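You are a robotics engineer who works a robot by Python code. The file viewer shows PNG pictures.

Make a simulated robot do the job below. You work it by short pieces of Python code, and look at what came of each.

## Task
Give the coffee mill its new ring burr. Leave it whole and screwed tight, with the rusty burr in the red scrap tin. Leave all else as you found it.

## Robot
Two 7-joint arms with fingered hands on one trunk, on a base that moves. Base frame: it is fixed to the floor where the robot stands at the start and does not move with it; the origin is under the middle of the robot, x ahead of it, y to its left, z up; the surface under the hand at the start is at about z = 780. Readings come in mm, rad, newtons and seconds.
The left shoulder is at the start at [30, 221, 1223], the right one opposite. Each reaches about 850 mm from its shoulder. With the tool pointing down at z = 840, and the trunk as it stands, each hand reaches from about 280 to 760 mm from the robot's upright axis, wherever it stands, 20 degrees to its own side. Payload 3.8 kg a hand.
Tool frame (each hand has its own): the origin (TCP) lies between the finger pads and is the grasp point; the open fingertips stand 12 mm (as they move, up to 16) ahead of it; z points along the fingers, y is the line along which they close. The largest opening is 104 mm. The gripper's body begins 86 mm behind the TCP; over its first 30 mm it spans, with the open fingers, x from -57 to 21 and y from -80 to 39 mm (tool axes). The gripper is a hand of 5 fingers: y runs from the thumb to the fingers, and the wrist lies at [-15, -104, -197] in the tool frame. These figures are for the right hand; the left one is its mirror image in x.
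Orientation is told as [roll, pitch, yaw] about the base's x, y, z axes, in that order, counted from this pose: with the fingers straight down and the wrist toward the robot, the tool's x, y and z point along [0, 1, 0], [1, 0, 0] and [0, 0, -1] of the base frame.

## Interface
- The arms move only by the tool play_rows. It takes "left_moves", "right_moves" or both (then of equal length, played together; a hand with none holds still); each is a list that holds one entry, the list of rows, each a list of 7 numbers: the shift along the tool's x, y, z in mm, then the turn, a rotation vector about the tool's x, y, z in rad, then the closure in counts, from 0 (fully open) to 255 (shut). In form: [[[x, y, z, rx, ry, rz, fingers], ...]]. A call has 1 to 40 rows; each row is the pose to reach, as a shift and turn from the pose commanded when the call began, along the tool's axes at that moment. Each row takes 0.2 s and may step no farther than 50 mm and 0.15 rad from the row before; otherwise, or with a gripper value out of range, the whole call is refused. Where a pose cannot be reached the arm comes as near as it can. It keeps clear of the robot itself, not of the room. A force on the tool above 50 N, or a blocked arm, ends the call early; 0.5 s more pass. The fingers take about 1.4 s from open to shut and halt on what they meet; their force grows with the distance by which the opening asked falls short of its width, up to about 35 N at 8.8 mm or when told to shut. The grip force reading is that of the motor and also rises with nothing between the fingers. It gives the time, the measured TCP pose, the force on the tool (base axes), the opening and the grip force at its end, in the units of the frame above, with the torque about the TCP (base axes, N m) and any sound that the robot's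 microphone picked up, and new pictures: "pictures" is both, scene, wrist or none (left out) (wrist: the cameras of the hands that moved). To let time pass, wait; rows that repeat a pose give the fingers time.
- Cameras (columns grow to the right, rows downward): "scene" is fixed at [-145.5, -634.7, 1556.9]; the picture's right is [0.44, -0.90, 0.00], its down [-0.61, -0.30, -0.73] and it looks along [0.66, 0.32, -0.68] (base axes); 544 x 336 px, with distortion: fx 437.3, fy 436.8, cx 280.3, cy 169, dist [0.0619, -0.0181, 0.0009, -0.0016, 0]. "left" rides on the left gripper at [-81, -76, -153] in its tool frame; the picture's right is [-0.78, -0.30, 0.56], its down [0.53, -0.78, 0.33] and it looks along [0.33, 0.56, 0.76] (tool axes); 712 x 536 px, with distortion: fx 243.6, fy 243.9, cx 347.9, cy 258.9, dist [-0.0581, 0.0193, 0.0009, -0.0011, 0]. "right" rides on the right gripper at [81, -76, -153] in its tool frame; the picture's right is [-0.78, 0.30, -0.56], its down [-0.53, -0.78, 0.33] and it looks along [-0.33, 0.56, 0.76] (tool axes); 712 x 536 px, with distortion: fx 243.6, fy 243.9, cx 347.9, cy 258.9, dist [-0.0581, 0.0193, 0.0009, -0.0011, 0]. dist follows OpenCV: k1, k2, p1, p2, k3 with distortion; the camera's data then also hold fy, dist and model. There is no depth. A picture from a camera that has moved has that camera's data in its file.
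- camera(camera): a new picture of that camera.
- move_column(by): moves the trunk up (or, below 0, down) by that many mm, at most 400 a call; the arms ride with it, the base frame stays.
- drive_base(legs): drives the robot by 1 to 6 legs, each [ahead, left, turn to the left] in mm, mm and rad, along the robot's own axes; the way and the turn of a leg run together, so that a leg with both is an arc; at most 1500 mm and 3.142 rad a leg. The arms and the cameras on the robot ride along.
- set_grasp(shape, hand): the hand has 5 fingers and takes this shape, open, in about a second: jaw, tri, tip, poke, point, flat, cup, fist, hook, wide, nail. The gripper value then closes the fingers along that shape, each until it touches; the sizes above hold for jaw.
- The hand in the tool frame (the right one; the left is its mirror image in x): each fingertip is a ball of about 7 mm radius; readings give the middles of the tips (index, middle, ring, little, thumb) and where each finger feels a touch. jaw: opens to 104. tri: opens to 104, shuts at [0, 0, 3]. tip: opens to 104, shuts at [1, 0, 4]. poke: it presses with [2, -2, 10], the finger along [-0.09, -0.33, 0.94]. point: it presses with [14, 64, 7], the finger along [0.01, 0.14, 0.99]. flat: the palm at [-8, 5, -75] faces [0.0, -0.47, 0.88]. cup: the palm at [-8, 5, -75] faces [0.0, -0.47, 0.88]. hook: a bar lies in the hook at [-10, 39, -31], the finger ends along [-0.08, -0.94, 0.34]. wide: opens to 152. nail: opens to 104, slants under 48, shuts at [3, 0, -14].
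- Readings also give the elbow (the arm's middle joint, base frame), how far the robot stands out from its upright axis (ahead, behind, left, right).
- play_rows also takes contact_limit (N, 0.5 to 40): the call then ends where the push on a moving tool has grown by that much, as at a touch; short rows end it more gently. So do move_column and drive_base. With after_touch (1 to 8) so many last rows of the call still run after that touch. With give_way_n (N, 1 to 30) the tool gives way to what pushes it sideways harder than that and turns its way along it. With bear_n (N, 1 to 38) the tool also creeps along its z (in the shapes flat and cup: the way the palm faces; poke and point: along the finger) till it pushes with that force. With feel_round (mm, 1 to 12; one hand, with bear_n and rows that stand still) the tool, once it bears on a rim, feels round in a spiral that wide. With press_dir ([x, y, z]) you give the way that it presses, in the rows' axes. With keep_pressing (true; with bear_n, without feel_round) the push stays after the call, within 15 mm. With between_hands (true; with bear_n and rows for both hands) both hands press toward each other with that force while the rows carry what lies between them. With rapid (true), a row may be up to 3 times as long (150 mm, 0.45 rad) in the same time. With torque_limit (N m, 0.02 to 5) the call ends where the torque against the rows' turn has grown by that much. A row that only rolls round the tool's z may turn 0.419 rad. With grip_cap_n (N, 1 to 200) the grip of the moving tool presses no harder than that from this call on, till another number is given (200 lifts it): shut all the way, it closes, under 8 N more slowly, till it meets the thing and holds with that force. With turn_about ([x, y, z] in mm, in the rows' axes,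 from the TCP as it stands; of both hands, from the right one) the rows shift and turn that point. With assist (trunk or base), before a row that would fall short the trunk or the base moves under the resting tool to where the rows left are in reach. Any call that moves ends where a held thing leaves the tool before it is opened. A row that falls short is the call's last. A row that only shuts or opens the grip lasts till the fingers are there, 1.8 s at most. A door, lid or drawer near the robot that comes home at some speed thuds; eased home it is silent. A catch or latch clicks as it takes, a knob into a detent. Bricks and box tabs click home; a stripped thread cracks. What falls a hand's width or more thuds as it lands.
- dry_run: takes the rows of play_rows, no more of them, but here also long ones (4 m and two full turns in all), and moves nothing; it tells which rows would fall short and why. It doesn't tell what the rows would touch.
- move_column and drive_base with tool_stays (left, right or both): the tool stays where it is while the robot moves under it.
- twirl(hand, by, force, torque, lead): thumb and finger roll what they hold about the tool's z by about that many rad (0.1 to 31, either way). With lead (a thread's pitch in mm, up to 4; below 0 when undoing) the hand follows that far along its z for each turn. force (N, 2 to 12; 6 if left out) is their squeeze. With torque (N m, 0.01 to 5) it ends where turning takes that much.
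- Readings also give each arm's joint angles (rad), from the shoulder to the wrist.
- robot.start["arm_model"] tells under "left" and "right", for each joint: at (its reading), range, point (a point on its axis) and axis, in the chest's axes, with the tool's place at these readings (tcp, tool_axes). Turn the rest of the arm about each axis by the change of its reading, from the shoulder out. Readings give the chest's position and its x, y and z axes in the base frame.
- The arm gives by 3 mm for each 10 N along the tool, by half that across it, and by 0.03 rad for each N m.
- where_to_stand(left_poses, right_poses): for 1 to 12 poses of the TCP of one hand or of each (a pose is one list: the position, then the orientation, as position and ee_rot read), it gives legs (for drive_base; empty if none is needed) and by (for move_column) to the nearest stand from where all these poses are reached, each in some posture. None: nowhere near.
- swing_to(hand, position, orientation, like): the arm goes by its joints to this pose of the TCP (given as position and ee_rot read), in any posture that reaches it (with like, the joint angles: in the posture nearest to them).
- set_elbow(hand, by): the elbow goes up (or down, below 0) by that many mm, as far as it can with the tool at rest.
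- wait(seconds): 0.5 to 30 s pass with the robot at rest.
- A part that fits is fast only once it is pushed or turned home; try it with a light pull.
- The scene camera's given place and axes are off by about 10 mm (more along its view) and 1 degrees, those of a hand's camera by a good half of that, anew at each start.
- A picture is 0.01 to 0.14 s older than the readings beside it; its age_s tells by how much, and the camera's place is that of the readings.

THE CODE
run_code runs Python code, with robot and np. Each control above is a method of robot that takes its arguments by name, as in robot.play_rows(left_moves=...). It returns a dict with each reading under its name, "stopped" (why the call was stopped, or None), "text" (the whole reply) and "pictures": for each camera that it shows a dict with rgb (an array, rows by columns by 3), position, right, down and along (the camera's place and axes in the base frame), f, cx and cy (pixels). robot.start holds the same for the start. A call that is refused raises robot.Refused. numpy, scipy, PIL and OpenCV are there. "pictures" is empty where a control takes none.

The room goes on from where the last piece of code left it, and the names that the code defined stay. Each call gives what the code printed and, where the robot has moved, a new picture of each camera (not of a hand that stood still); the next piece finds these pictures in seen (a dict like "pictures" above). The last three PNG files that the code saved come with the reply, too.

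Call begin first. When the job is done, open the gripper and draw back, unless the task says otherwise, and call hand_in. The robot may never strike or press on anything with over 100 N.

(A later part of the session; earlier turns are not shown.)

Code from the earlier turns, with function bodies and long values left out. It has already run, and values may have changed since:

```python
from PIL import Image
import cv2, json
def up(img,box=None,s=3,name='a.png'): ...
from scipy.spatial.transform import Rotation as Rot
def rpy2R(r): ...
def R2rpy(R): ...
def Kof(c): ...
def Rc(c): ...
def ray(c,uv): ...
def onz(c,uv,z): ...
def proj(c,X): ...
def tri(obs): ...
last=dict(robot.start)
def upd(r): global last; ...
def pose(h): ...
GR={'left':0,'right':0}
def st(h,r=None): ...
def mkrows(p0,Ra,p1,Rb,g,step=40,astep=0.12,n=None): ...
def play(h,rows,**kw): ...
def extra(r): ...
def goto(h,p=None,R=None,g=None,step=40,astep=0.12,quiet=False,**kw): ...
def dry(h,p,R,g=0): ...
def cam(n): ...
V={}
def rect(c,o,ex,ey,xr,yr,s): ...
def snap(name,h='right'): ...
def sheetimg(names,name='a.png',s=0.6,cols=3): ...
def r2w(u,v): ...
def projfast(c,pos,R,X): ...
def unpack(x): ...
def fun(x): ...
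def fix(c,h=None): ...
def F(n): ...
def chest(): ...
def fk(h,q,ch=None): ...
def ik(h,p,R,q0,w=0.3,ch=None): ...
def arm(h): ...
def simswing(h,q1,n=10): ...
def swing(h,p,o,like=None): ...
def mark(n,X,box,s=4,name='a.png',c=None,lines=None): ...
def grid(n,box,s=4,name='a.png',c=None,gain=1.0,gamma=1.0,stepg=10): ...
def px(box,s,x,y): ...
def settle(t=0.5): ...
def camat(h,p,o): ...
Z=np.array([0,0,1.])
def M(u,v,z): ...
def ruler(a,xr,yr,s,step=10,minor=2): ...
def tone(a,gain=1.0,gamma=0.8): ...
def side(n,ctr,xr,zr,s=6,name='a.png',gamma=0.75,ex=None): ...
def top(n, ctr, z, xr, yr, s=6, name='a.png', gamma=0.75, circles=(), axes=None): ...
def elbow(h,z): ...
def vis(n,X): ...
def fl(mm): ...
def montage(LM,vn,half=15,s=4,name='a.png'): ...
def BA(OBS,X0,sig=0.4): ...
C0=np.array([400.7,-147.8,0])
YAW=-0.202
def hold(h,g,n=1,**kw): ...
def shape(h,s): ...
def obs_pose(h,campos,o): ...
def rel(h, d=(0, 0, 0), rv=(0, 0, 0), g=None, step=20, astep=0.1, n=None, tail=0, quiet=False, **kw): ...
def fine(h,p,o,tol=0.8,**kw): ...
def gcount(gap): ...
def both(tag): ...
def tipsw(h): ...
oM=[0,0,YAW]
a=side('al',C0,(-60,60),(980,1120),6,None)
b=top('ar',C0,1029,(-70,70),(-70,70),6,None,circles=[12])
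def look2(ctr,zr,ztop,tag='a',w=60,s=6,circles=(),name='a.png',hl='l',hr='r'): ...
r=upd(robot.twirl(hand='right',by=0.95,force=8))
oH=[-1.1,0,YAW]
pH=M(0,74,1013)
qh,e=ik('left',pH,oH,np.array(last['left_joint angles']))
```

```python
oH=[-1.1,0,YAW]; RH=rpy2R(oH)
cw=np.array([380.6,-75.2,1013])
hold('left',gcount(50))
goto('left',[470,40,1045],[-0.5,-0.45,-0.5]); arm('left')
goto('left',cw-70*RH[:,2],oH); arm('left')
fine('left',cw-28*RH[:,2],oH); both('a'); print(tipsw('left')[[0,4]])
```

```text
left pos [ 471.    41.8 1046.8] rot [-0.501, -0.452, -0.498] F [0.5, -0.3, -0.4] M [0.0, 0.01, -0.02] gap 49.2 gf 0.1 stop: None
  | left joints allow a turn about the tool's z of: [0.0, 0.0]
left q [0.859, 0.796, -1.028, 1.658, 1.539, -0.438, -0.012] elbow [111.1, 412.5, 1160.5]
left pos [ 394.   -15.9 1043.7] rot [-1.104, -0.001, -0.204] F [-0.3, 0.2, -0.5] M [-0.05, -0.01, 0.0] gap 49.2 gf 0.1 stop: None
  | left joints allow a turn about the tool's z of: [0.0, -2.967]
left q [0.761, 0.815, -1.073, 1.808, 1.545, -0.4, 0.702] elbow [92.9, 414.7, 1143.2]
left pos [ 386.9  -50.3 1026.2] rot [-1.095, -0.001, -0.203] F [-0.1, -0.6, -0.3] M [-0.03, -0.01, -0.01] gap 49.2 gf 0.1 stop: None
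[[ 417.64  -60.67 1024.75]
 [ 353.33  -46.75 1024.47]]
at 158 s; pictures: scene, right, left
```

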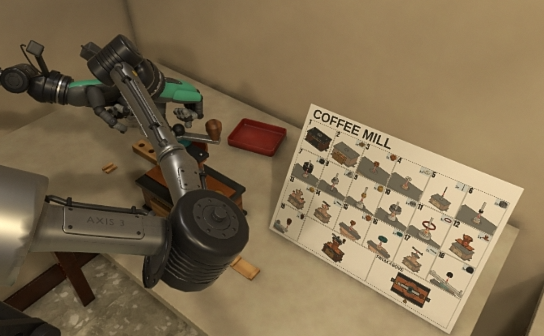

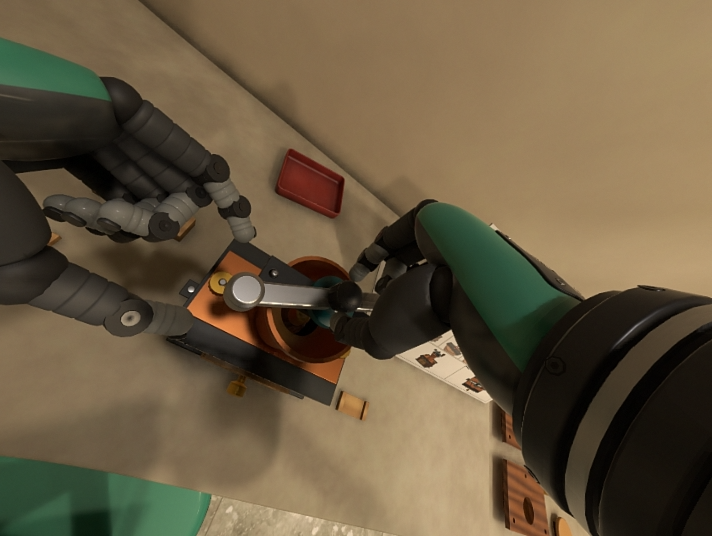

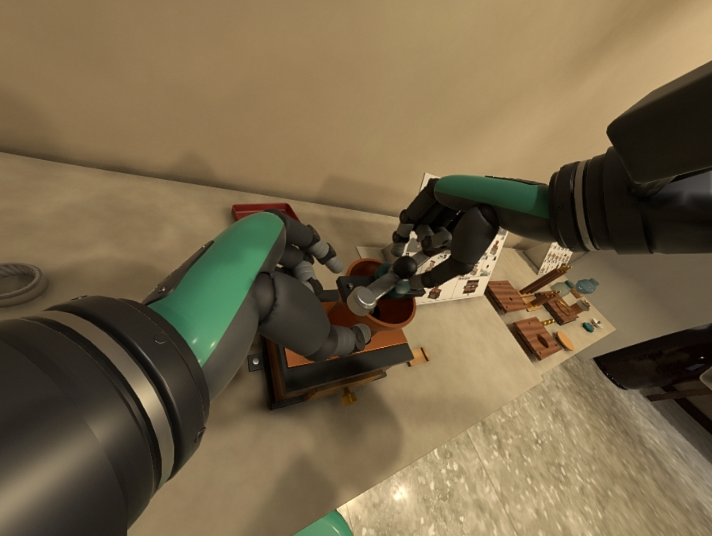

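```python
rel('left',24*RH[:,2],contact_limit=5)
hold('left',gcount(29))
def arcpt(a): return C0+75*np.array([-np.sin(a),np.cos(a),0])
a0=np.arctan2(-(cw[0]-C0[0]),cw[1]-C0[1]); print(a0)
p0,Ra=pose('left')
rows=[[*(Ra.T@(arcpt(a)-arcpt(a0))).tolist(),0,0,0,GR['left']] for a in np.linspace(a0,YAW,7)[1:]]
r=play('left',rows,contact_limit=8); st('left'); extra(r)
r=hold('left',255,grip_cap_n=14); settle(); st('left'); print([l for l in r['text'].split('\n') if 'touch' in l]); print(last['left_fingertips'])
both('a')
top('ar',C0,1021,(-110,110),(-70,70),6,'a.png',circles=[74]);
```

```text
left pos [ 381.5  -71.  1014. ] rot [-1.093, -0.002, -0.203] F [-0.4, 0.0, -0.1] M [-0.02, 0.0, 0.02] gap 49.2 gf 0.0 stop: None
  | left joints allow a turn about the tool's z of: [0.0, -3.142]
0.2700941538919172
left pos [ 396.3  -66.7 1015.9] rot [-1.093, -0.001, -0.205] F [-1.1, 2.0, 0.0] M [-0.01, 0.04, -0.09] gap 27.7 gf 0.1 stop: stopped in row 4 (left hand): the force on the tool changed by as much as was asked; the commanded pose now lies on the row's line, as far along as the tool got
  | left joints allow a turn about the tool's z of: [0.0, -2.793] / stopped in row 4 (left hand): the force on the tool changed by as much as was asked; the commanded pose now lies on the row's line, as far along as the tool got
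left pos [ 396.1  -66.6 1015.1] rot [-1.093, -0.001, -0.203] F [-0.2, 0.4, -0.9] M [-0.02, 0.0, 0.01] gap 0.0 gf 13.9 stop: None
[]
[[-1.9, 1.8, 4.1], [9.2, -3.8, -52.0], [25.5, -6.7, -60.7], [35.8, -8.5, -65.8], [1.0, -7.4, 3.0]]
at 164 s; pictures: scene, left, a.png
```

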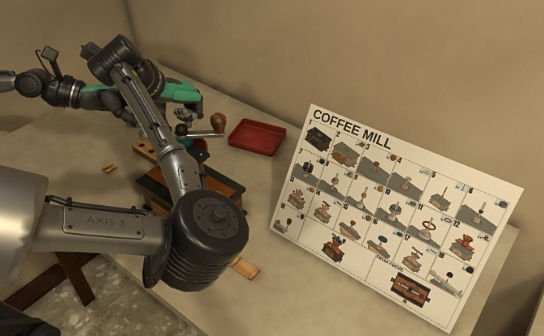

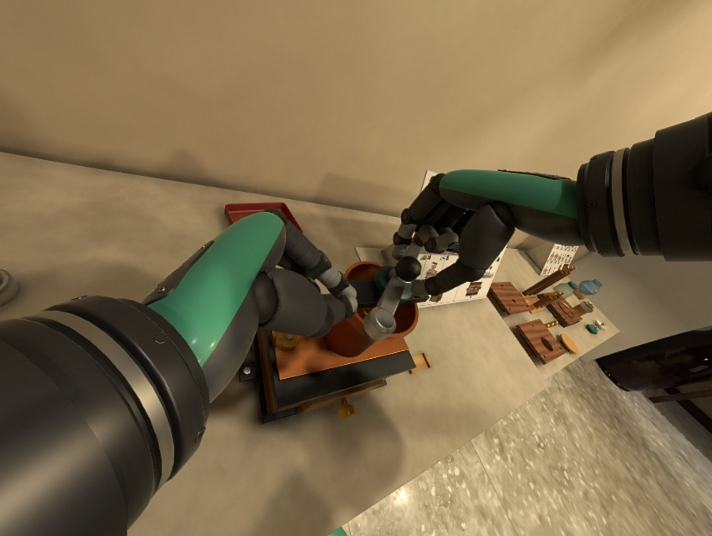

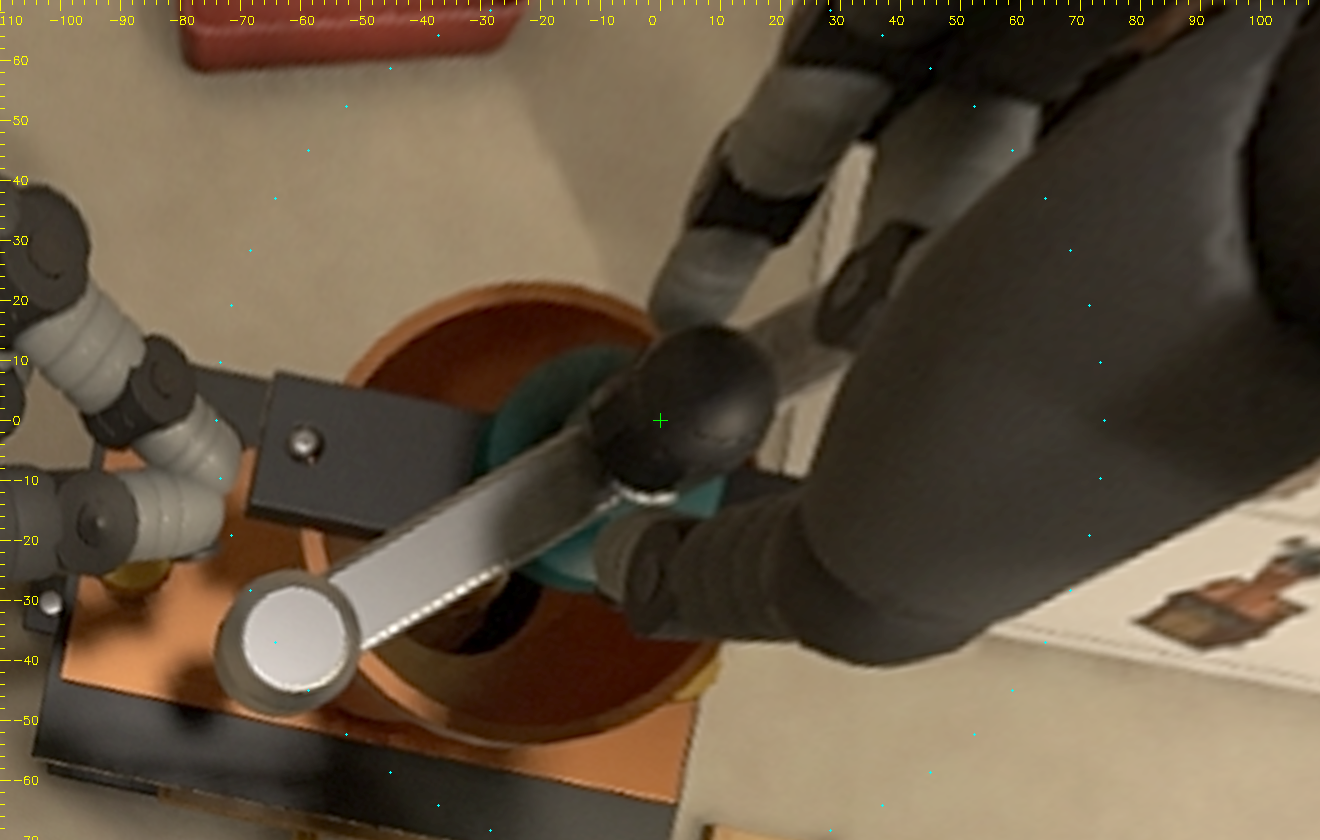

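```python
r=settle(1.0); print(r['text'])
grid('al',(340,190,520,360),7,'a.png',gamma=0.7)
up(seen['scene']['rgb'],(120,60,270,210),7,'b.png')
```

```text
time_s: 165.4
left_position: [396.1, -66.6, 1015.1]
left_ee_rot: [-1.093, -0.001, -0.203]
left_ft_force: [-0.3, -0.7, -0.8]
left_mean force: [-0.12, 0.11, -0.24]
left_moment: [0.01, 0.0, 0.02]
left_finger_gap: 0.0
left_grip_force: 13.8
left_shape: tip
left_fingertips: [[-5.0, 0.7, 4.4], [9.3, -2.4, -57.1], [25.1, -5.7, -63.7], [37.7, -6.1, -69.7], [1.6, -4.6, 3.0]]
left_joint angles: [0.778, 0.661, -1.15, 1.709, 1.337, -0.354, 0.845]
left_elbow: [116.0, 377.4, 1124.0]
right_position: [399.6, -147.8, 1028.5]
right_ee_rot: [-0.003, 0.004, -0.201]
right_ft_force: [-0.7, 0.4, -0.4]
right_mean force: [-0.08, 0.1, 0.04]
right_moment: [-0.03, -0.02, -0.02]
right_finger_gap: 30.8
right_grip_force: 0.1
right_shape: tip
right_fingertips: [[-0.2, 21.6, 4.0], [-8.7, -3.4, -47.3], [-24.8, -7.0, -56.3], [-37.0, -8.5, -60.4], [-0.3, -23.3, 3.3]]
right_joint angles: [0.796, 0.742, -0.902, 2.049, 0.485, -1.616, 1.133]
right_elbow: [112.3, -399.9, 1143.3]
trunk travel left (down, up): [-368.0, 89.0]
robot x, y, heading: [-79.5, 0.1, 0.002]
stands out: [535.0, 361.0, 455.0, 476.0]
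chest position: [-103.6, 0.6, 1297.4]
chest axes: [[0.9997, 0.0, -0.0224], [0.0, 1.0, 0.0], [0.0224, 0.0, 0.9997]]
at 166 s; pictures: scene, a.png, b.png
```

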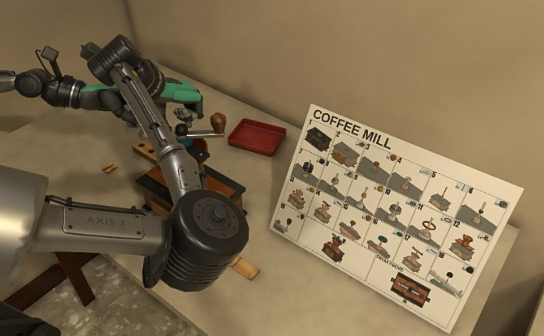

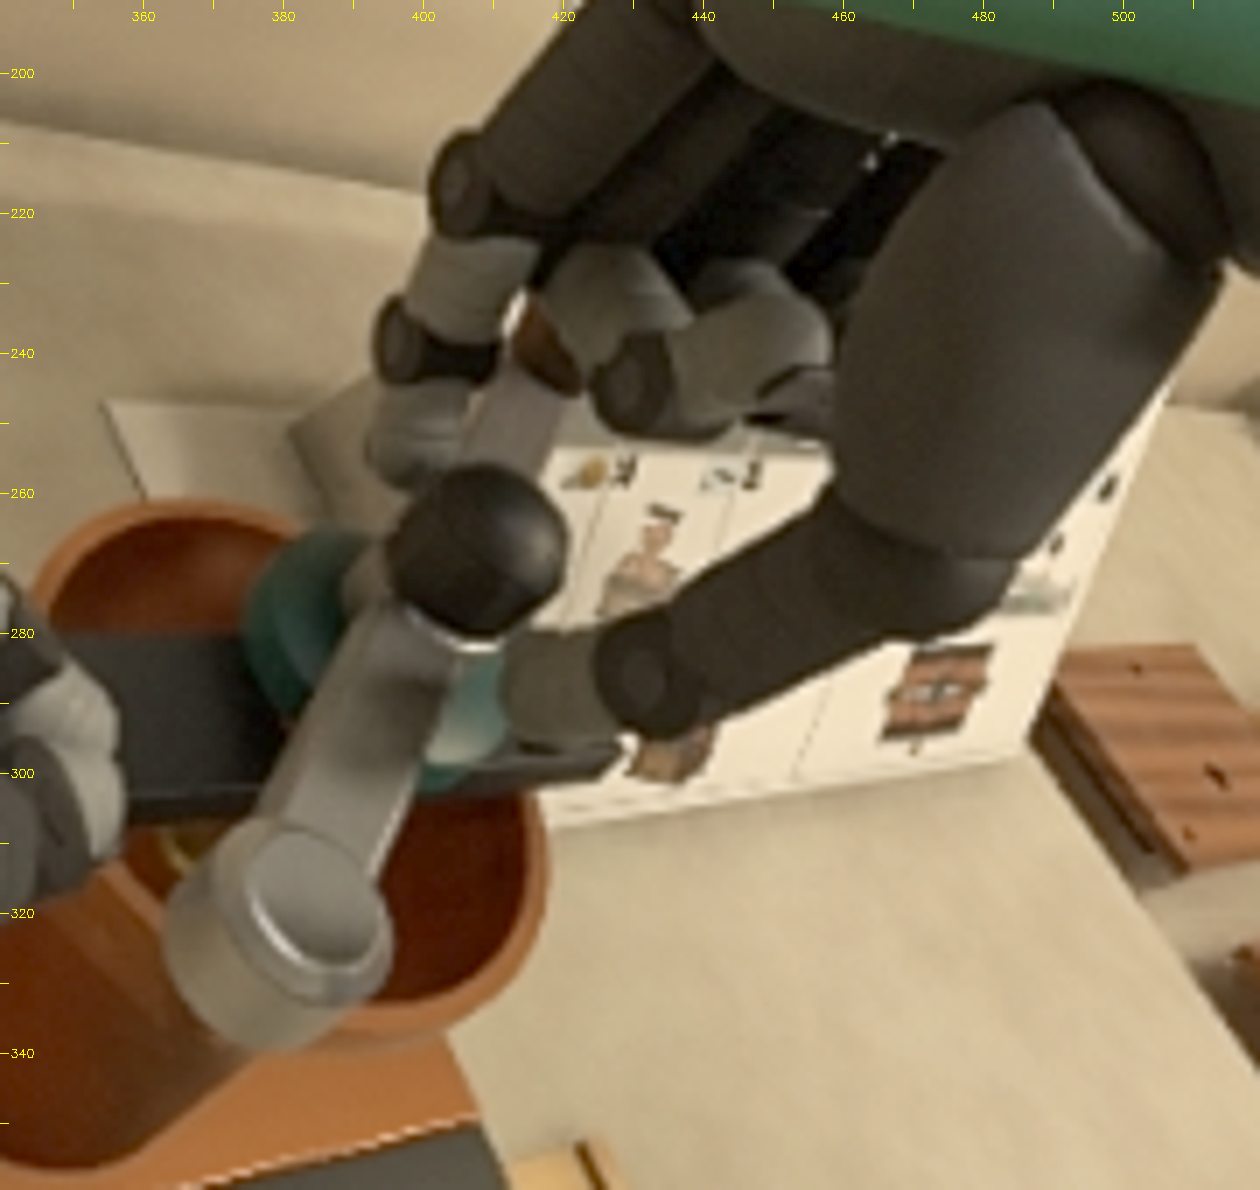

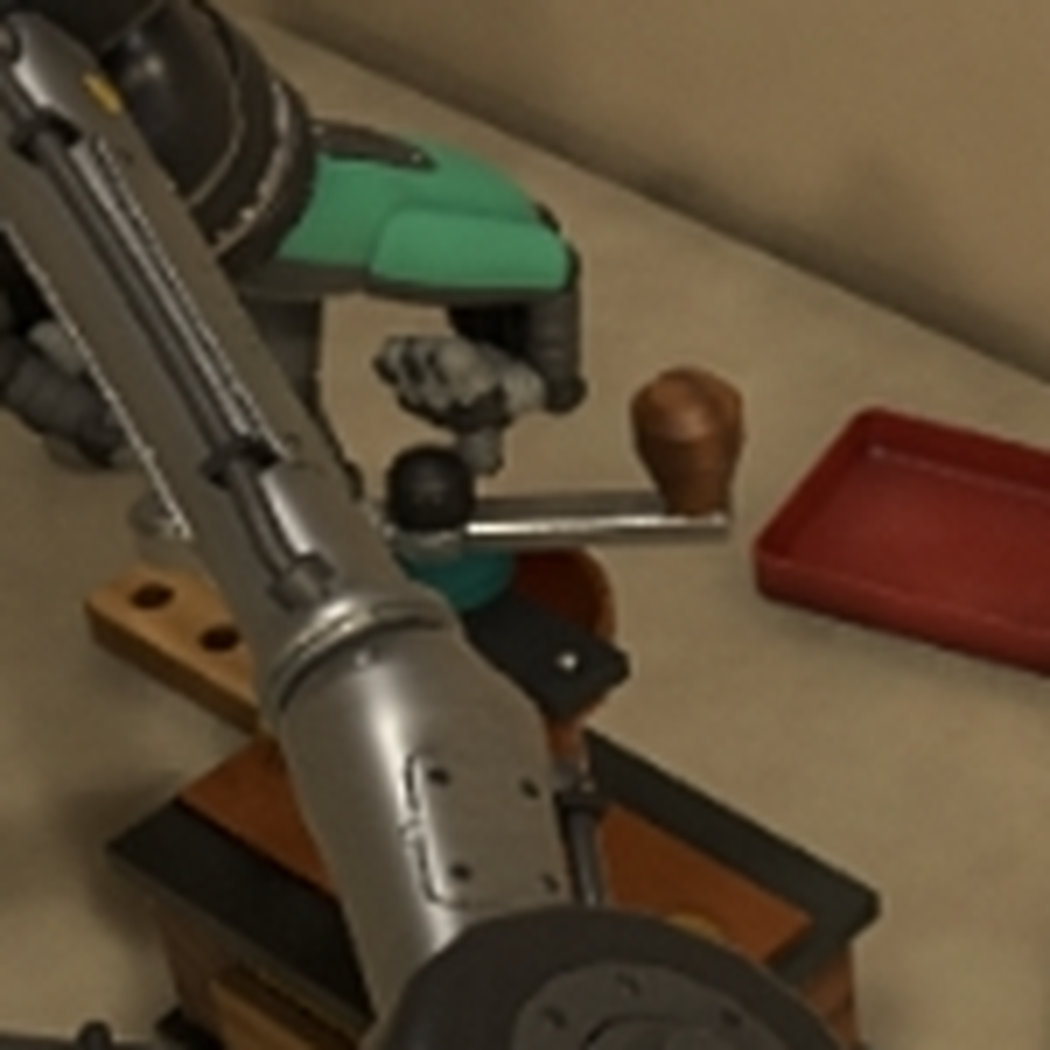

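```python
hold('right',gcount(50))
rel('right',[0,0,50],contact_limit=5)
rel('left',-30*RH[:,2],quiet=True)
hold('left',gcount(50)); settle()
both('a')
def findcirc(n,ctr,z,rad,s=6,search=6,chan=None,pol=0,arc=None,rs=(0,)):
    c=F(n) if isinstance(n,str) else n; w=rad+search+6
    a=rect(c,np.array([ctr[0],ctr[1],z]),np.array([0,-1.,0]),np.array([1.,0,0]),(-w,w),(-w,w),s).astype(np.float32)
    a=cv2.GaussianBlur(np.log(a+15),(0,0),s*0.35)
    gx=cv2.Sobel(a,cv2.CV_32F,1,0); gy=cv2.Sobel(a,cv2.CV_32F,0,1)
    t=np.linspace(0,2*np.pi,90,endpoint=False) if arc is None else np.linspace(arc[0],arc[1],60)
    best=(-1,)
    for dr in rs:
      for dx in np.arange(-search,search+.01,0.25):
        dy=np.arange(-search,search+.01,0.25)
        ii=np.round((w+dx+(rad+dr)*np.cos(t))*s).astype(int)[None,:]+0*dy[:,None].astype(int); jj=np.round((w-dy[:,None]-(rad+dr)*np.sin(t)[None,:])*s).astype(int)
        g=gx[jj,ii]*np.cos(t)[None,:,None]-gy[jj,ii]*np.sin(t)[None,:,None]
        v=np.sqrt(np.linalg.norm(g,axis=2)).mean(1); k=v.argmax()
        if v[k]>best[0]: best=(v[k],dx,dy[k],rad+dr)
    return np.array([ctr[0]+best[2],ctr[1]-best[1],z]),best[3],best[0]
print(findcirc('ar',[364,-87],1021,8.7,search=8))
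top('ar',C0,1021,(-110,110),(-70,70),6,'a.png',circles=[74]);
```

```text
right pos [ 400.2 -147.3 1078.4] rot [-0.003, 0.004, -0.201] F [0.3, 0.1, -0.2] M [0.0, 0.0, 0.03] gap 49.5 gf 0.1 stop: None
  | right joints allow a turn about the tool's z of: [1.92, -3.84]
(array([ 365.,  -86., 1021.]), 8.7, np.float64(1.3822157811410596))
at 173 s; pictures: scene, right, left, a.png
```

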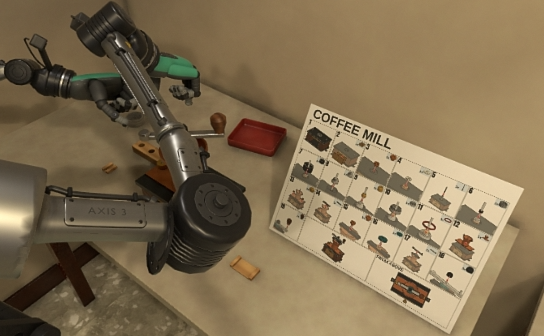

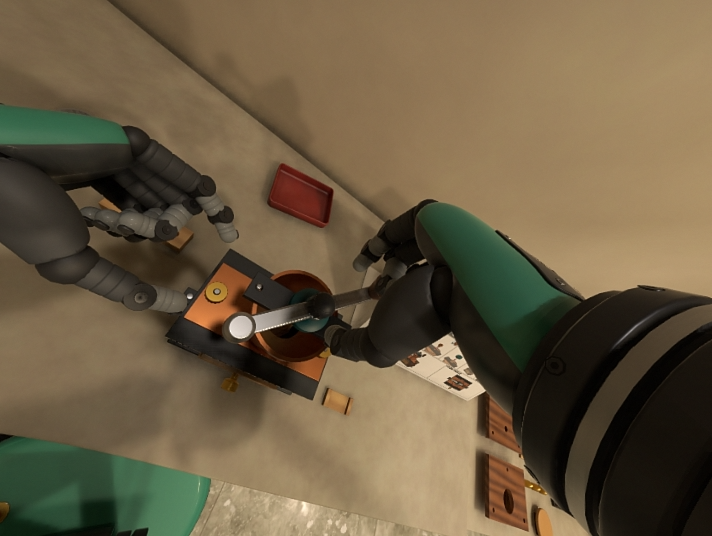

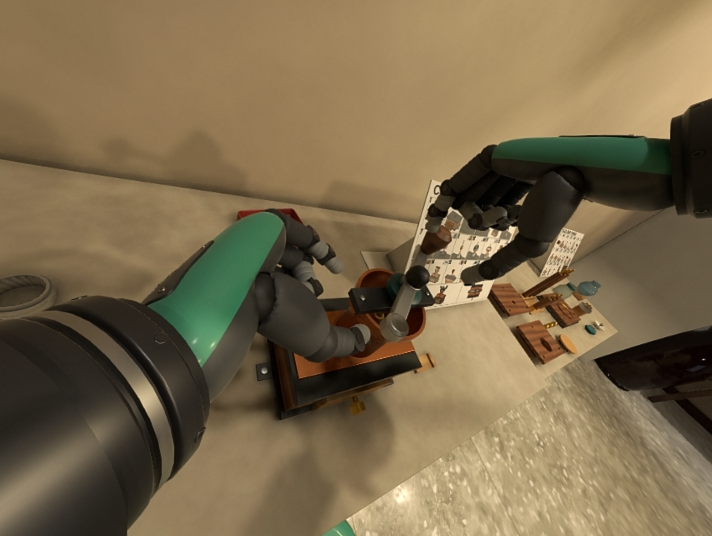

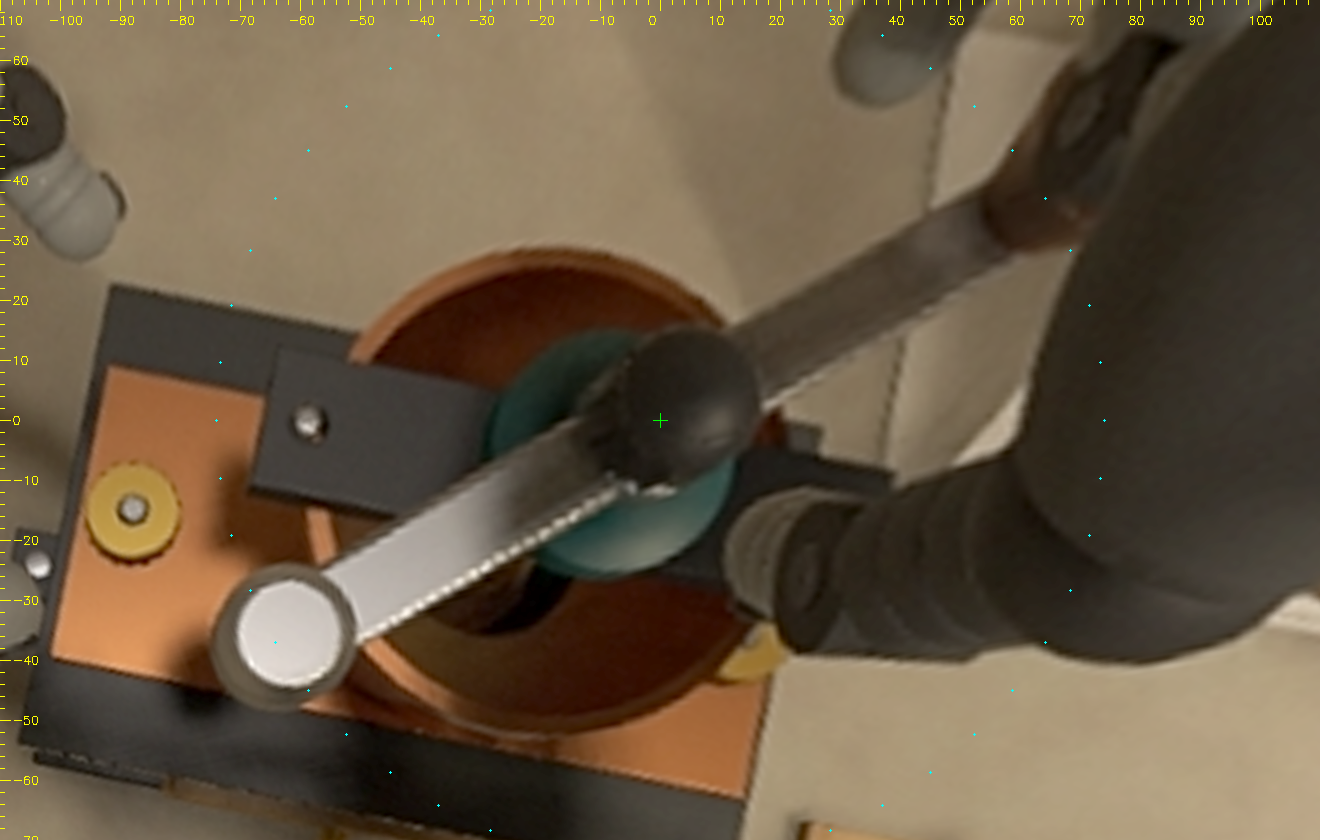

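```python
a0=0.52; oH0=[-1.1,0,a0]; R_=rpy2R(oH0); cw=np.array([365,-86,1013.])
goto('left',cw-40*R_[:,2],oH0,step=20); arm('left')
fine('left',cw-25*R_[:,2],oH0)
rel('left',22.5*R_[:,2],contact_limit=4)
hold('left',gcount(28))
def arc(h,ctr,ang,n=10,dz=0,**kw):
    p0,Ra=pose(h); rows=[]
    for t in np.linspace(0,1,n+1)[1:]:
        Q=Rot.from_rotvec([0,0,ang*t]).as_matrix(); c=np.array([ctr[0],ctr[1],0])
        rows.append([*(Ra.T@(c+Q@(p0-c)-p0+Z*dz*t)).tolist(),*(Ra.T@np.array([0,0,ang*t])).tolist(),GR[h]])
    r=play(h,rows,**kw); st(h); extra(r); return r
arc('left',[401,-149],YAW-a0,12,contact_limit=6); arm('left')
settle(); both('a')
top('ar',C0,1021,(-110,110),(-70,70),6,'a.png',circles=[74]);
```

```text
left pos [ 347.5  -54.1 1031.3] rot [-1.105, 0.003, 0.526] F [-0.8, -0.4, -0.2] M [0.0, -0.01, -0.02] gap 49.5 gf 0.1 stop: None
  | left joints allow a turn about the tool's z of: [5.76, -0.698]
left q [-0.017, 0.267, -0.724, 2.175, -0.394, -0.885, 1.854] elbow [-53.6, 276.5, 1009.2]
left pos [ 353.7  -66.2 1024.6] rot [-1.097, -0.005, 0.517] F [0.0, -0.3, 0.6] M [-0.01, 0.0, -0.02] gap 49.5 gf 0.0 stop: None
left pos [ 362.6  -85.1 1014.1] rot [-1.096, -0.003, 0.521] F [-0.1, -1.0, -0.2] M [-0.02, 0.02, 0.0] gap 49.5 gf 0.1 stop: None
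  | left joints allow a turn about the tool's z of: [5.76, -0.698]
left pos [ 416.5  -73.  1015.1] rot [-1.1, -0.004, -0.201] F [0.0, 0.0, -0.6] M [0.0, 0.02, 0.02] gap 28.4 gf 0.0 stop: None
  | left joints allow a turn about the tool's z of: [0.0, 0.0]
left q [1.101, 0.661, -1.534, 1.621, 1.625, -0.141, 0.787] elbow [154.8, 376.6, 1180.4]
at 184 s; pictures: scene, left, a.png
```

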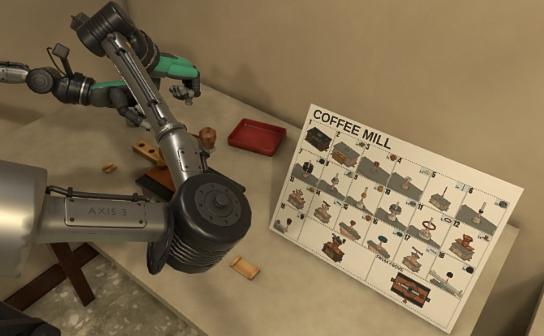

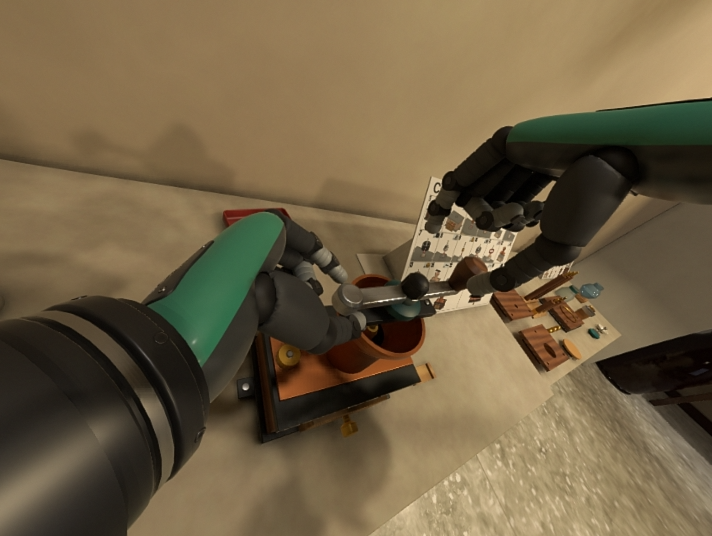

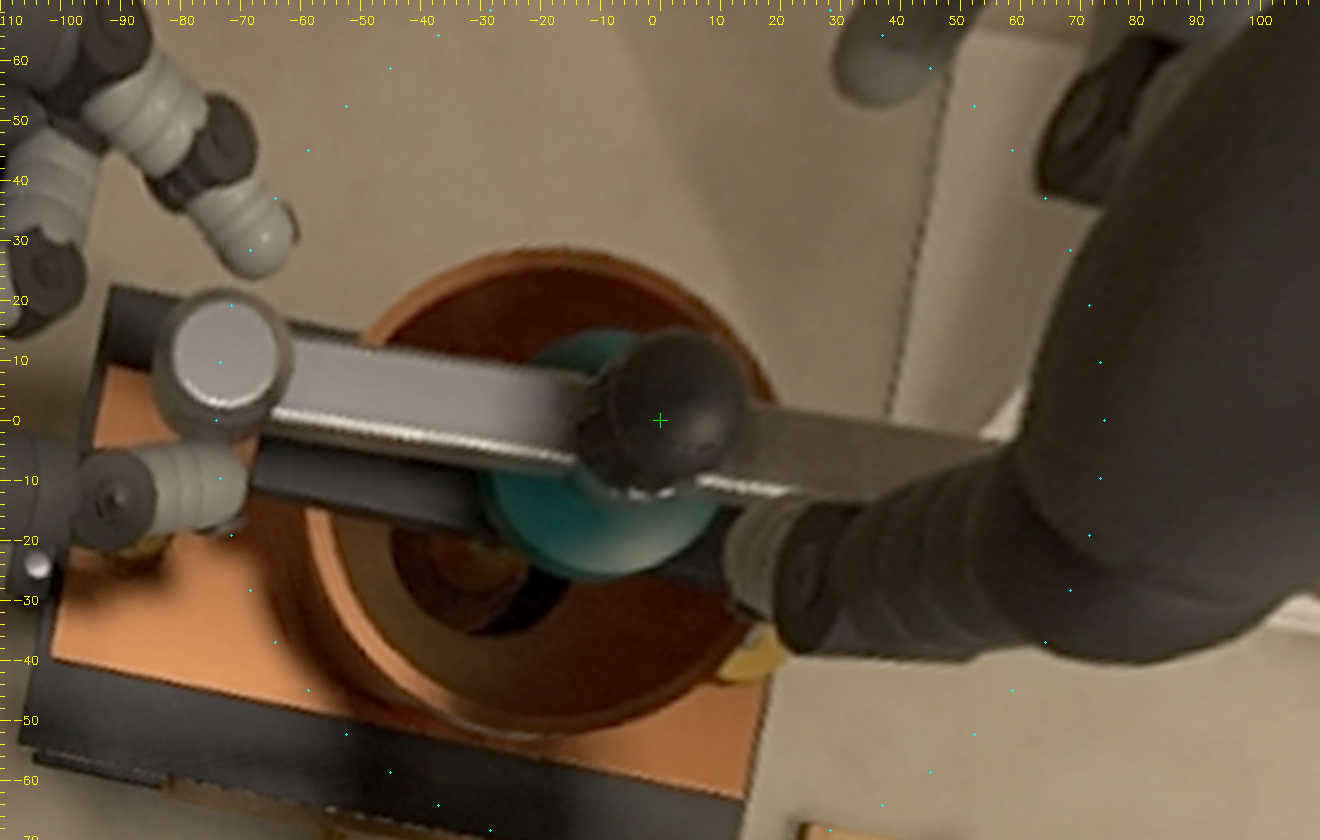

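```python
r=hold('left',255,grip_cap_n=14); settle(); st('left'); print(last['left_fingertips'])
def touch(r): print([l for l in r['text'].split('\n') if 'touch' in l or 'feel' in l])
touch(r)
oC=[0,0,0.05]
hold('right',gcount(40))
fine('right',M(0,0,1055),oC); both('a')
cp_,_,_=findcirc('ar',C0,1029,12,arc=(-1.0,2.2)); print(cp_); print(findcirc('al',C0,1029,12))
rel('right',[0,0,-26.5],contact_limit=5); settle(); both('a')
grid('al',(330,220,500,350),6,'a.png',gamma=0.7); top('ar',C0,1029,(-90,60),(-50,50),6,'b.png',circles=[12]);
```

```text
left pos [ 416.5  -69.2 1014.8] rot [-1.098, -0.004, -0.199] F [1.4, 9.5, 1.8] M [0.04, 0.0, 0.02] gap 5.7 gf 4.8 stop: None
[[-1.2, 9.7, 4.1], [9.0, -2.6, -52.9], [25.6, -7.3, -60.5], [36.0, -7.1, -66.4], [1.7, -11.4, 2.9]]
[]
right pos [ 401.3 -147.6 1055.4] rot [0.002, 0.005, 0.048] F [-0.4, 0.3, 0.8] M [0.03, 0.0, 0.02] gap 40.1 gf 0.1 stop: None
[ 399.7  -150.05 1029.  ]
(array([ 401.7, -149.8, 1029. ]), 12, np.float64(0.6931199457811139))
right pos [ 400.9 -147.2 1027.7] rot [0.002, 0.005, 0.048] F [0.0, 0.4, 0.5] M [0.01, 0.01, 0.02] gap 40.1 gf 0.0 stop: None
  | right joints allow a turn about the tool's z of: [2.094, -3.665]
at 192 s; pictures: scene, right, left, a.png, b.png
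```

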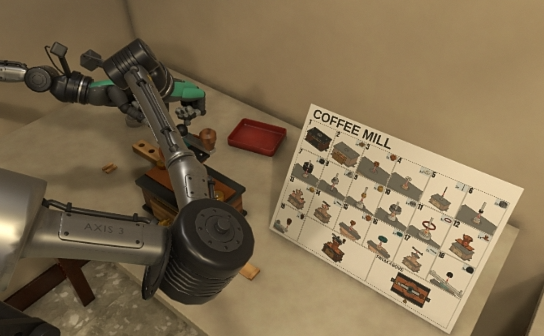

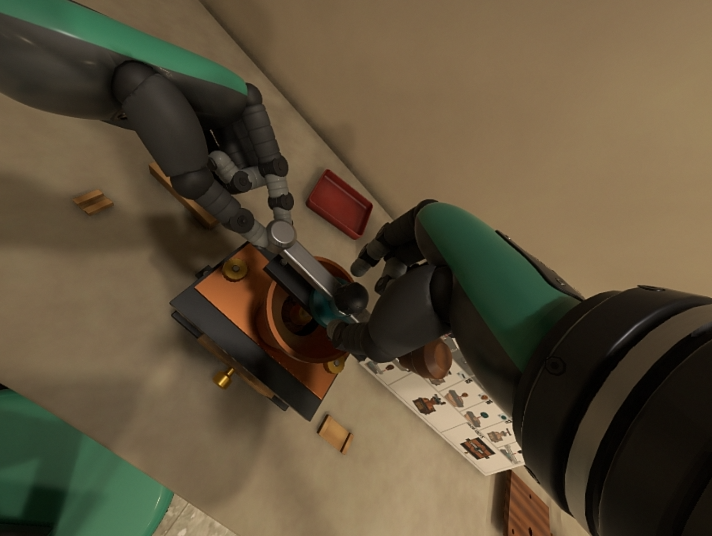

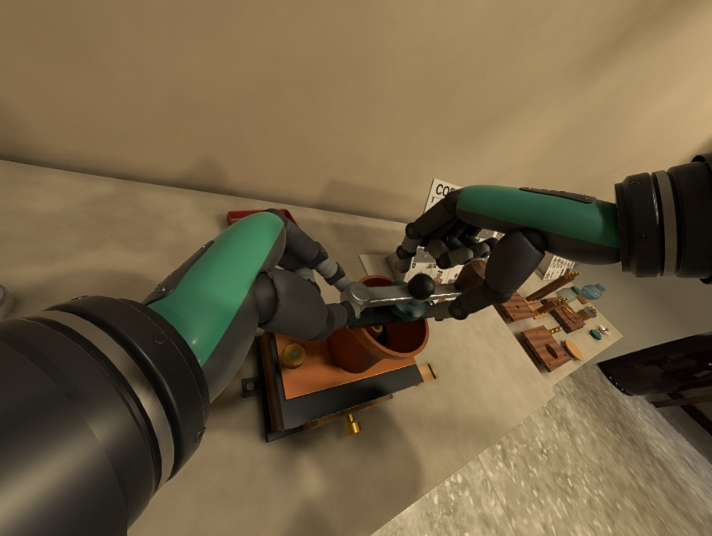

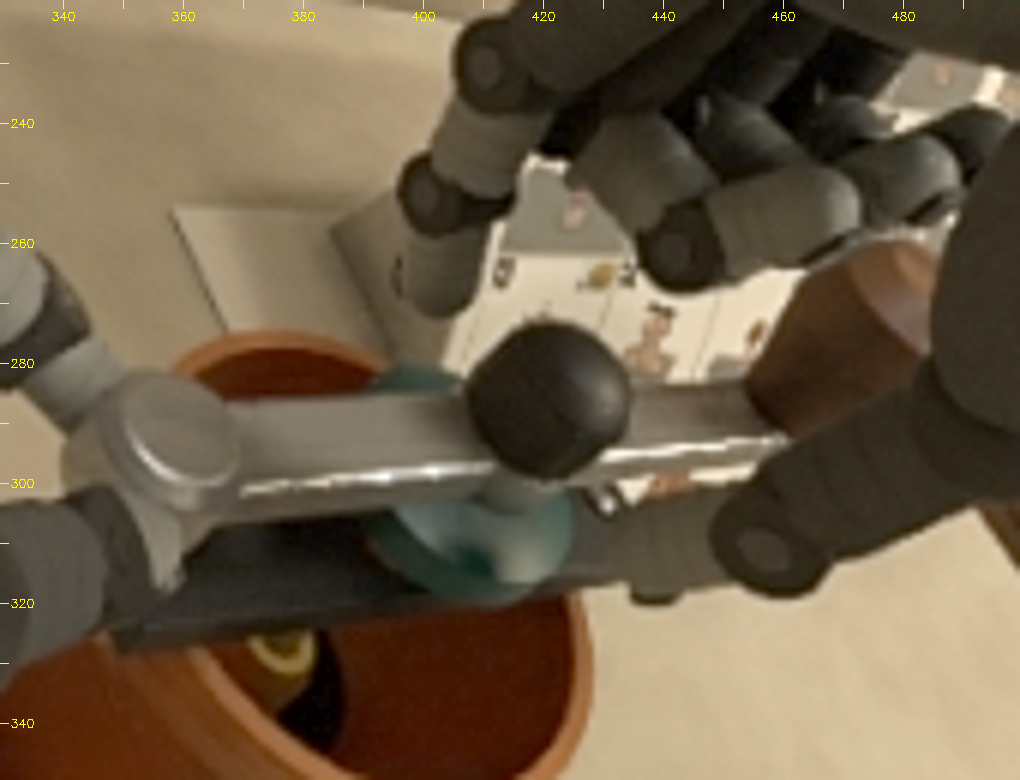

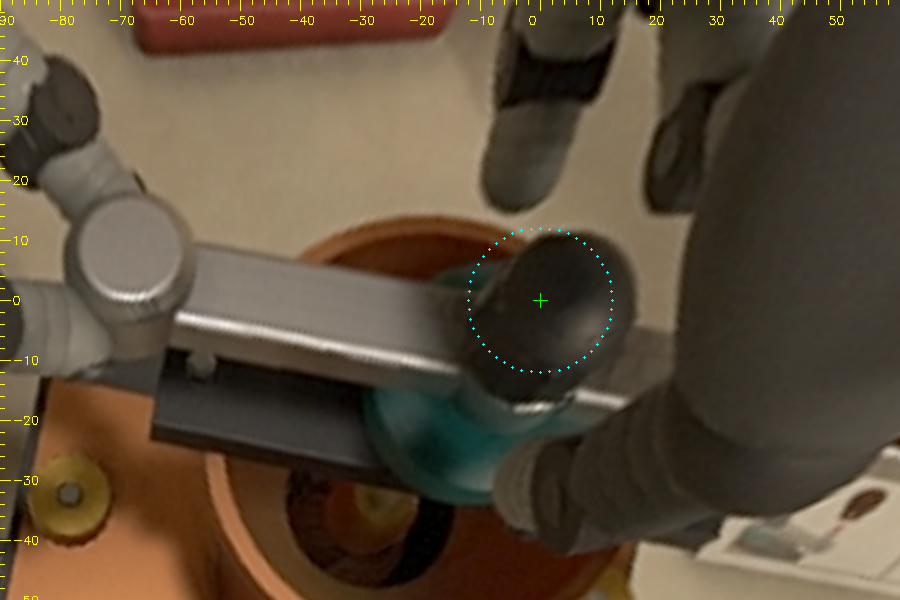

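```python
hold('left',gcount(45)); settle(); st('left'); both('a')
cw,_,_=findcirc('ar',[411,-77],1021,8.7,search=8); print(cw, findcirc('al',[411,-77],1021,8.7,search=8)); print(tipsw('left')[[0,4]])
top('ar',C0,1021,(-110,60),(-50,60),6,'b.png',circles=[12]);
```

```text
left pos [ 417.6  -70.1 1014.7] rot [-1.1, -0.005, -0.198] F [-1.0, -0.8, 0.4] M [0.01, 0.02, -0.01] gap 45.0 gf 0.0 stop: None
[ 413.75  -78.25 1021.  ] (array([ 416.25,  -80.5 , 1021.  ]), 8.7, np.float64(0.6054672896340919))
[[ 447.08  -79.79 1013.08]
 [ 387.27  -66.28 1012.97]]
at 194 s; pictures: scene, left, b.png
```

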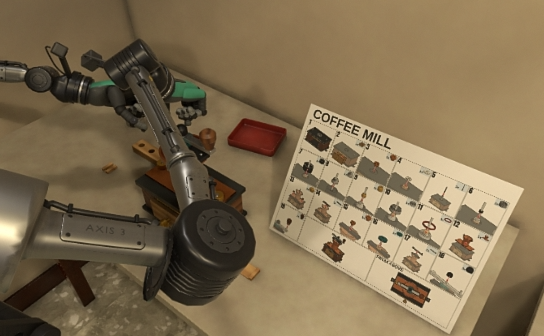

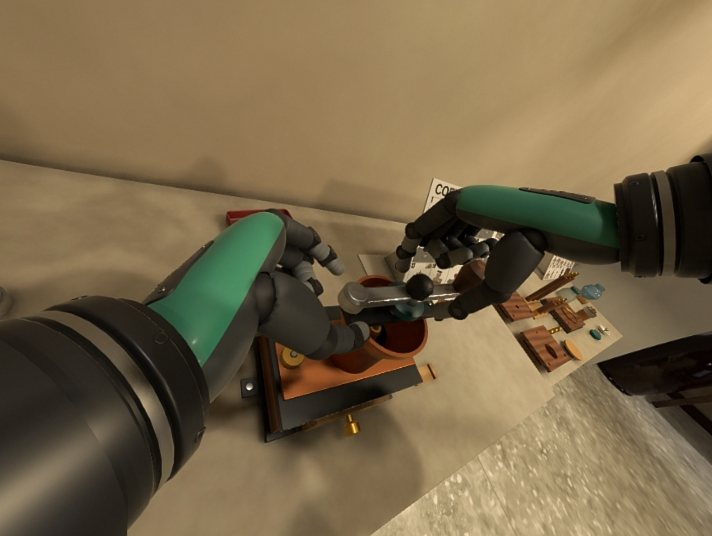

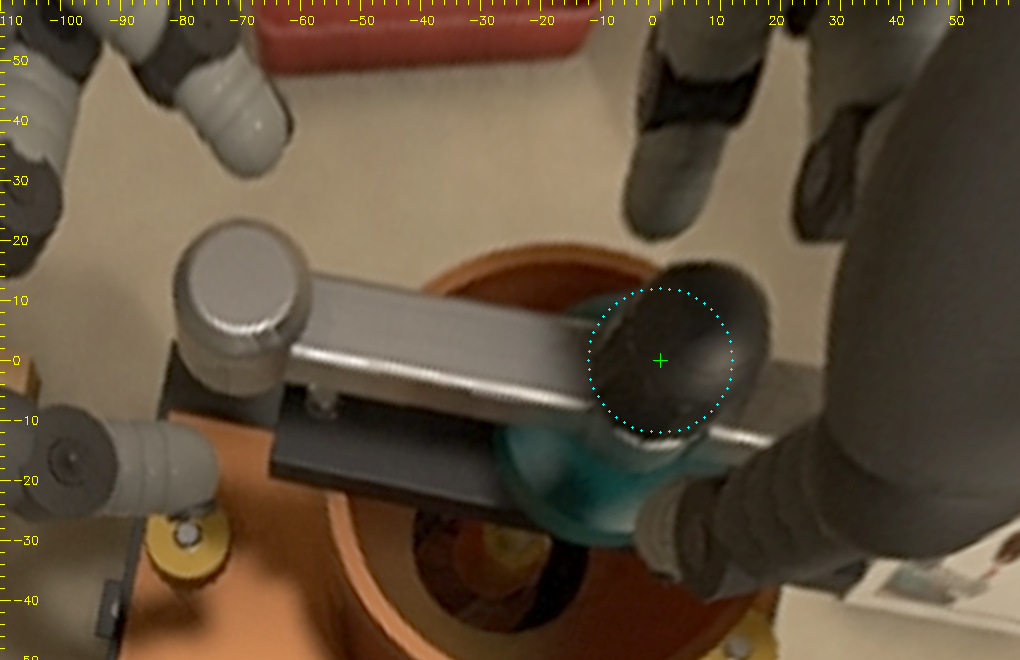

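```python
rel('left',[-2.5,-7.5,0],contact_limit=4)
hold('left',gcount(24.5)); settle(); st('left')
rel('right',[-0.3,-2.8,0.3]); settle()
both('a'); V['pre']=V['al']
r=upd(robot.twirl(hand='right',by=-2.0,force=10)); st('right'); st('left'); extra(r); GR['right']=gcount(last['right_finger_gap'])
both('a')
a=grid('pre',(330,240,470,340),6,None,gamma=0.6); b=grid('al',(330,240,470,340),6,None,gamma=0.6); Image.fromarray(np.hstack([a,b])).save('a.png')
top('ar',C0,1029,(-90,60),(-50,50),6,'b.png',circles=[12],gamma=0.6);
```

```text
left pos [ 414.1  -80.9 1013.4] rot [-1.1, -0.005, -0.198] F [0.4, -1.1, -0.4] M [0.01, -0.03, -0.03] gap 45.0 gf 0.1 stop: None
  | left joints allow a turn about the tool's z of: [0.0, 0.0]
left pos [ 414.1  -80.8 1013.6] rot [-1.101, -0.005, -0.199] F [0.3, 0.3, 0.4] M [-0.01, 0.02, 0.02] gap 23.5 gf 1.1 stop: None
right pos [ 400.2 -149.  1028.9] rot [0.006, 0.005, 0.05] F [-0.3, -0.9, 0.0] M [0.01, -0.03, -0.01] gap 40.2 gf 0.0 stop: stopped in row 1 (left hand): the held thing left the tool; the commanded pose is now the measured one
  | right joints allow a turn about the tool's z of: [2.094, -3.665] / stopped in row 1 (left hand): the held thing left the tool; the commanded pose is now the measured one
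right pos [ 399.7 -148.6 1028.4] rot [0.006, 0.005, 0.05] F [-0.7, -0.2, -0.1] M [-0.01, -0.01, 0.02] gap 25.7 gf 0.2 stop: None
left pos [ 414.1  -81.  1013.6] rot [-1.097, -0.004, -0.2] F [0.2, -0.4, 0.4] M [-0.02, -0.01, 0.02] gap 24.7 gf 0.1 stop: None
  | fingers rolled: -2.374 / strokes: 2
at 207 s; pictures: scene, right, left, a.png, b.png
```

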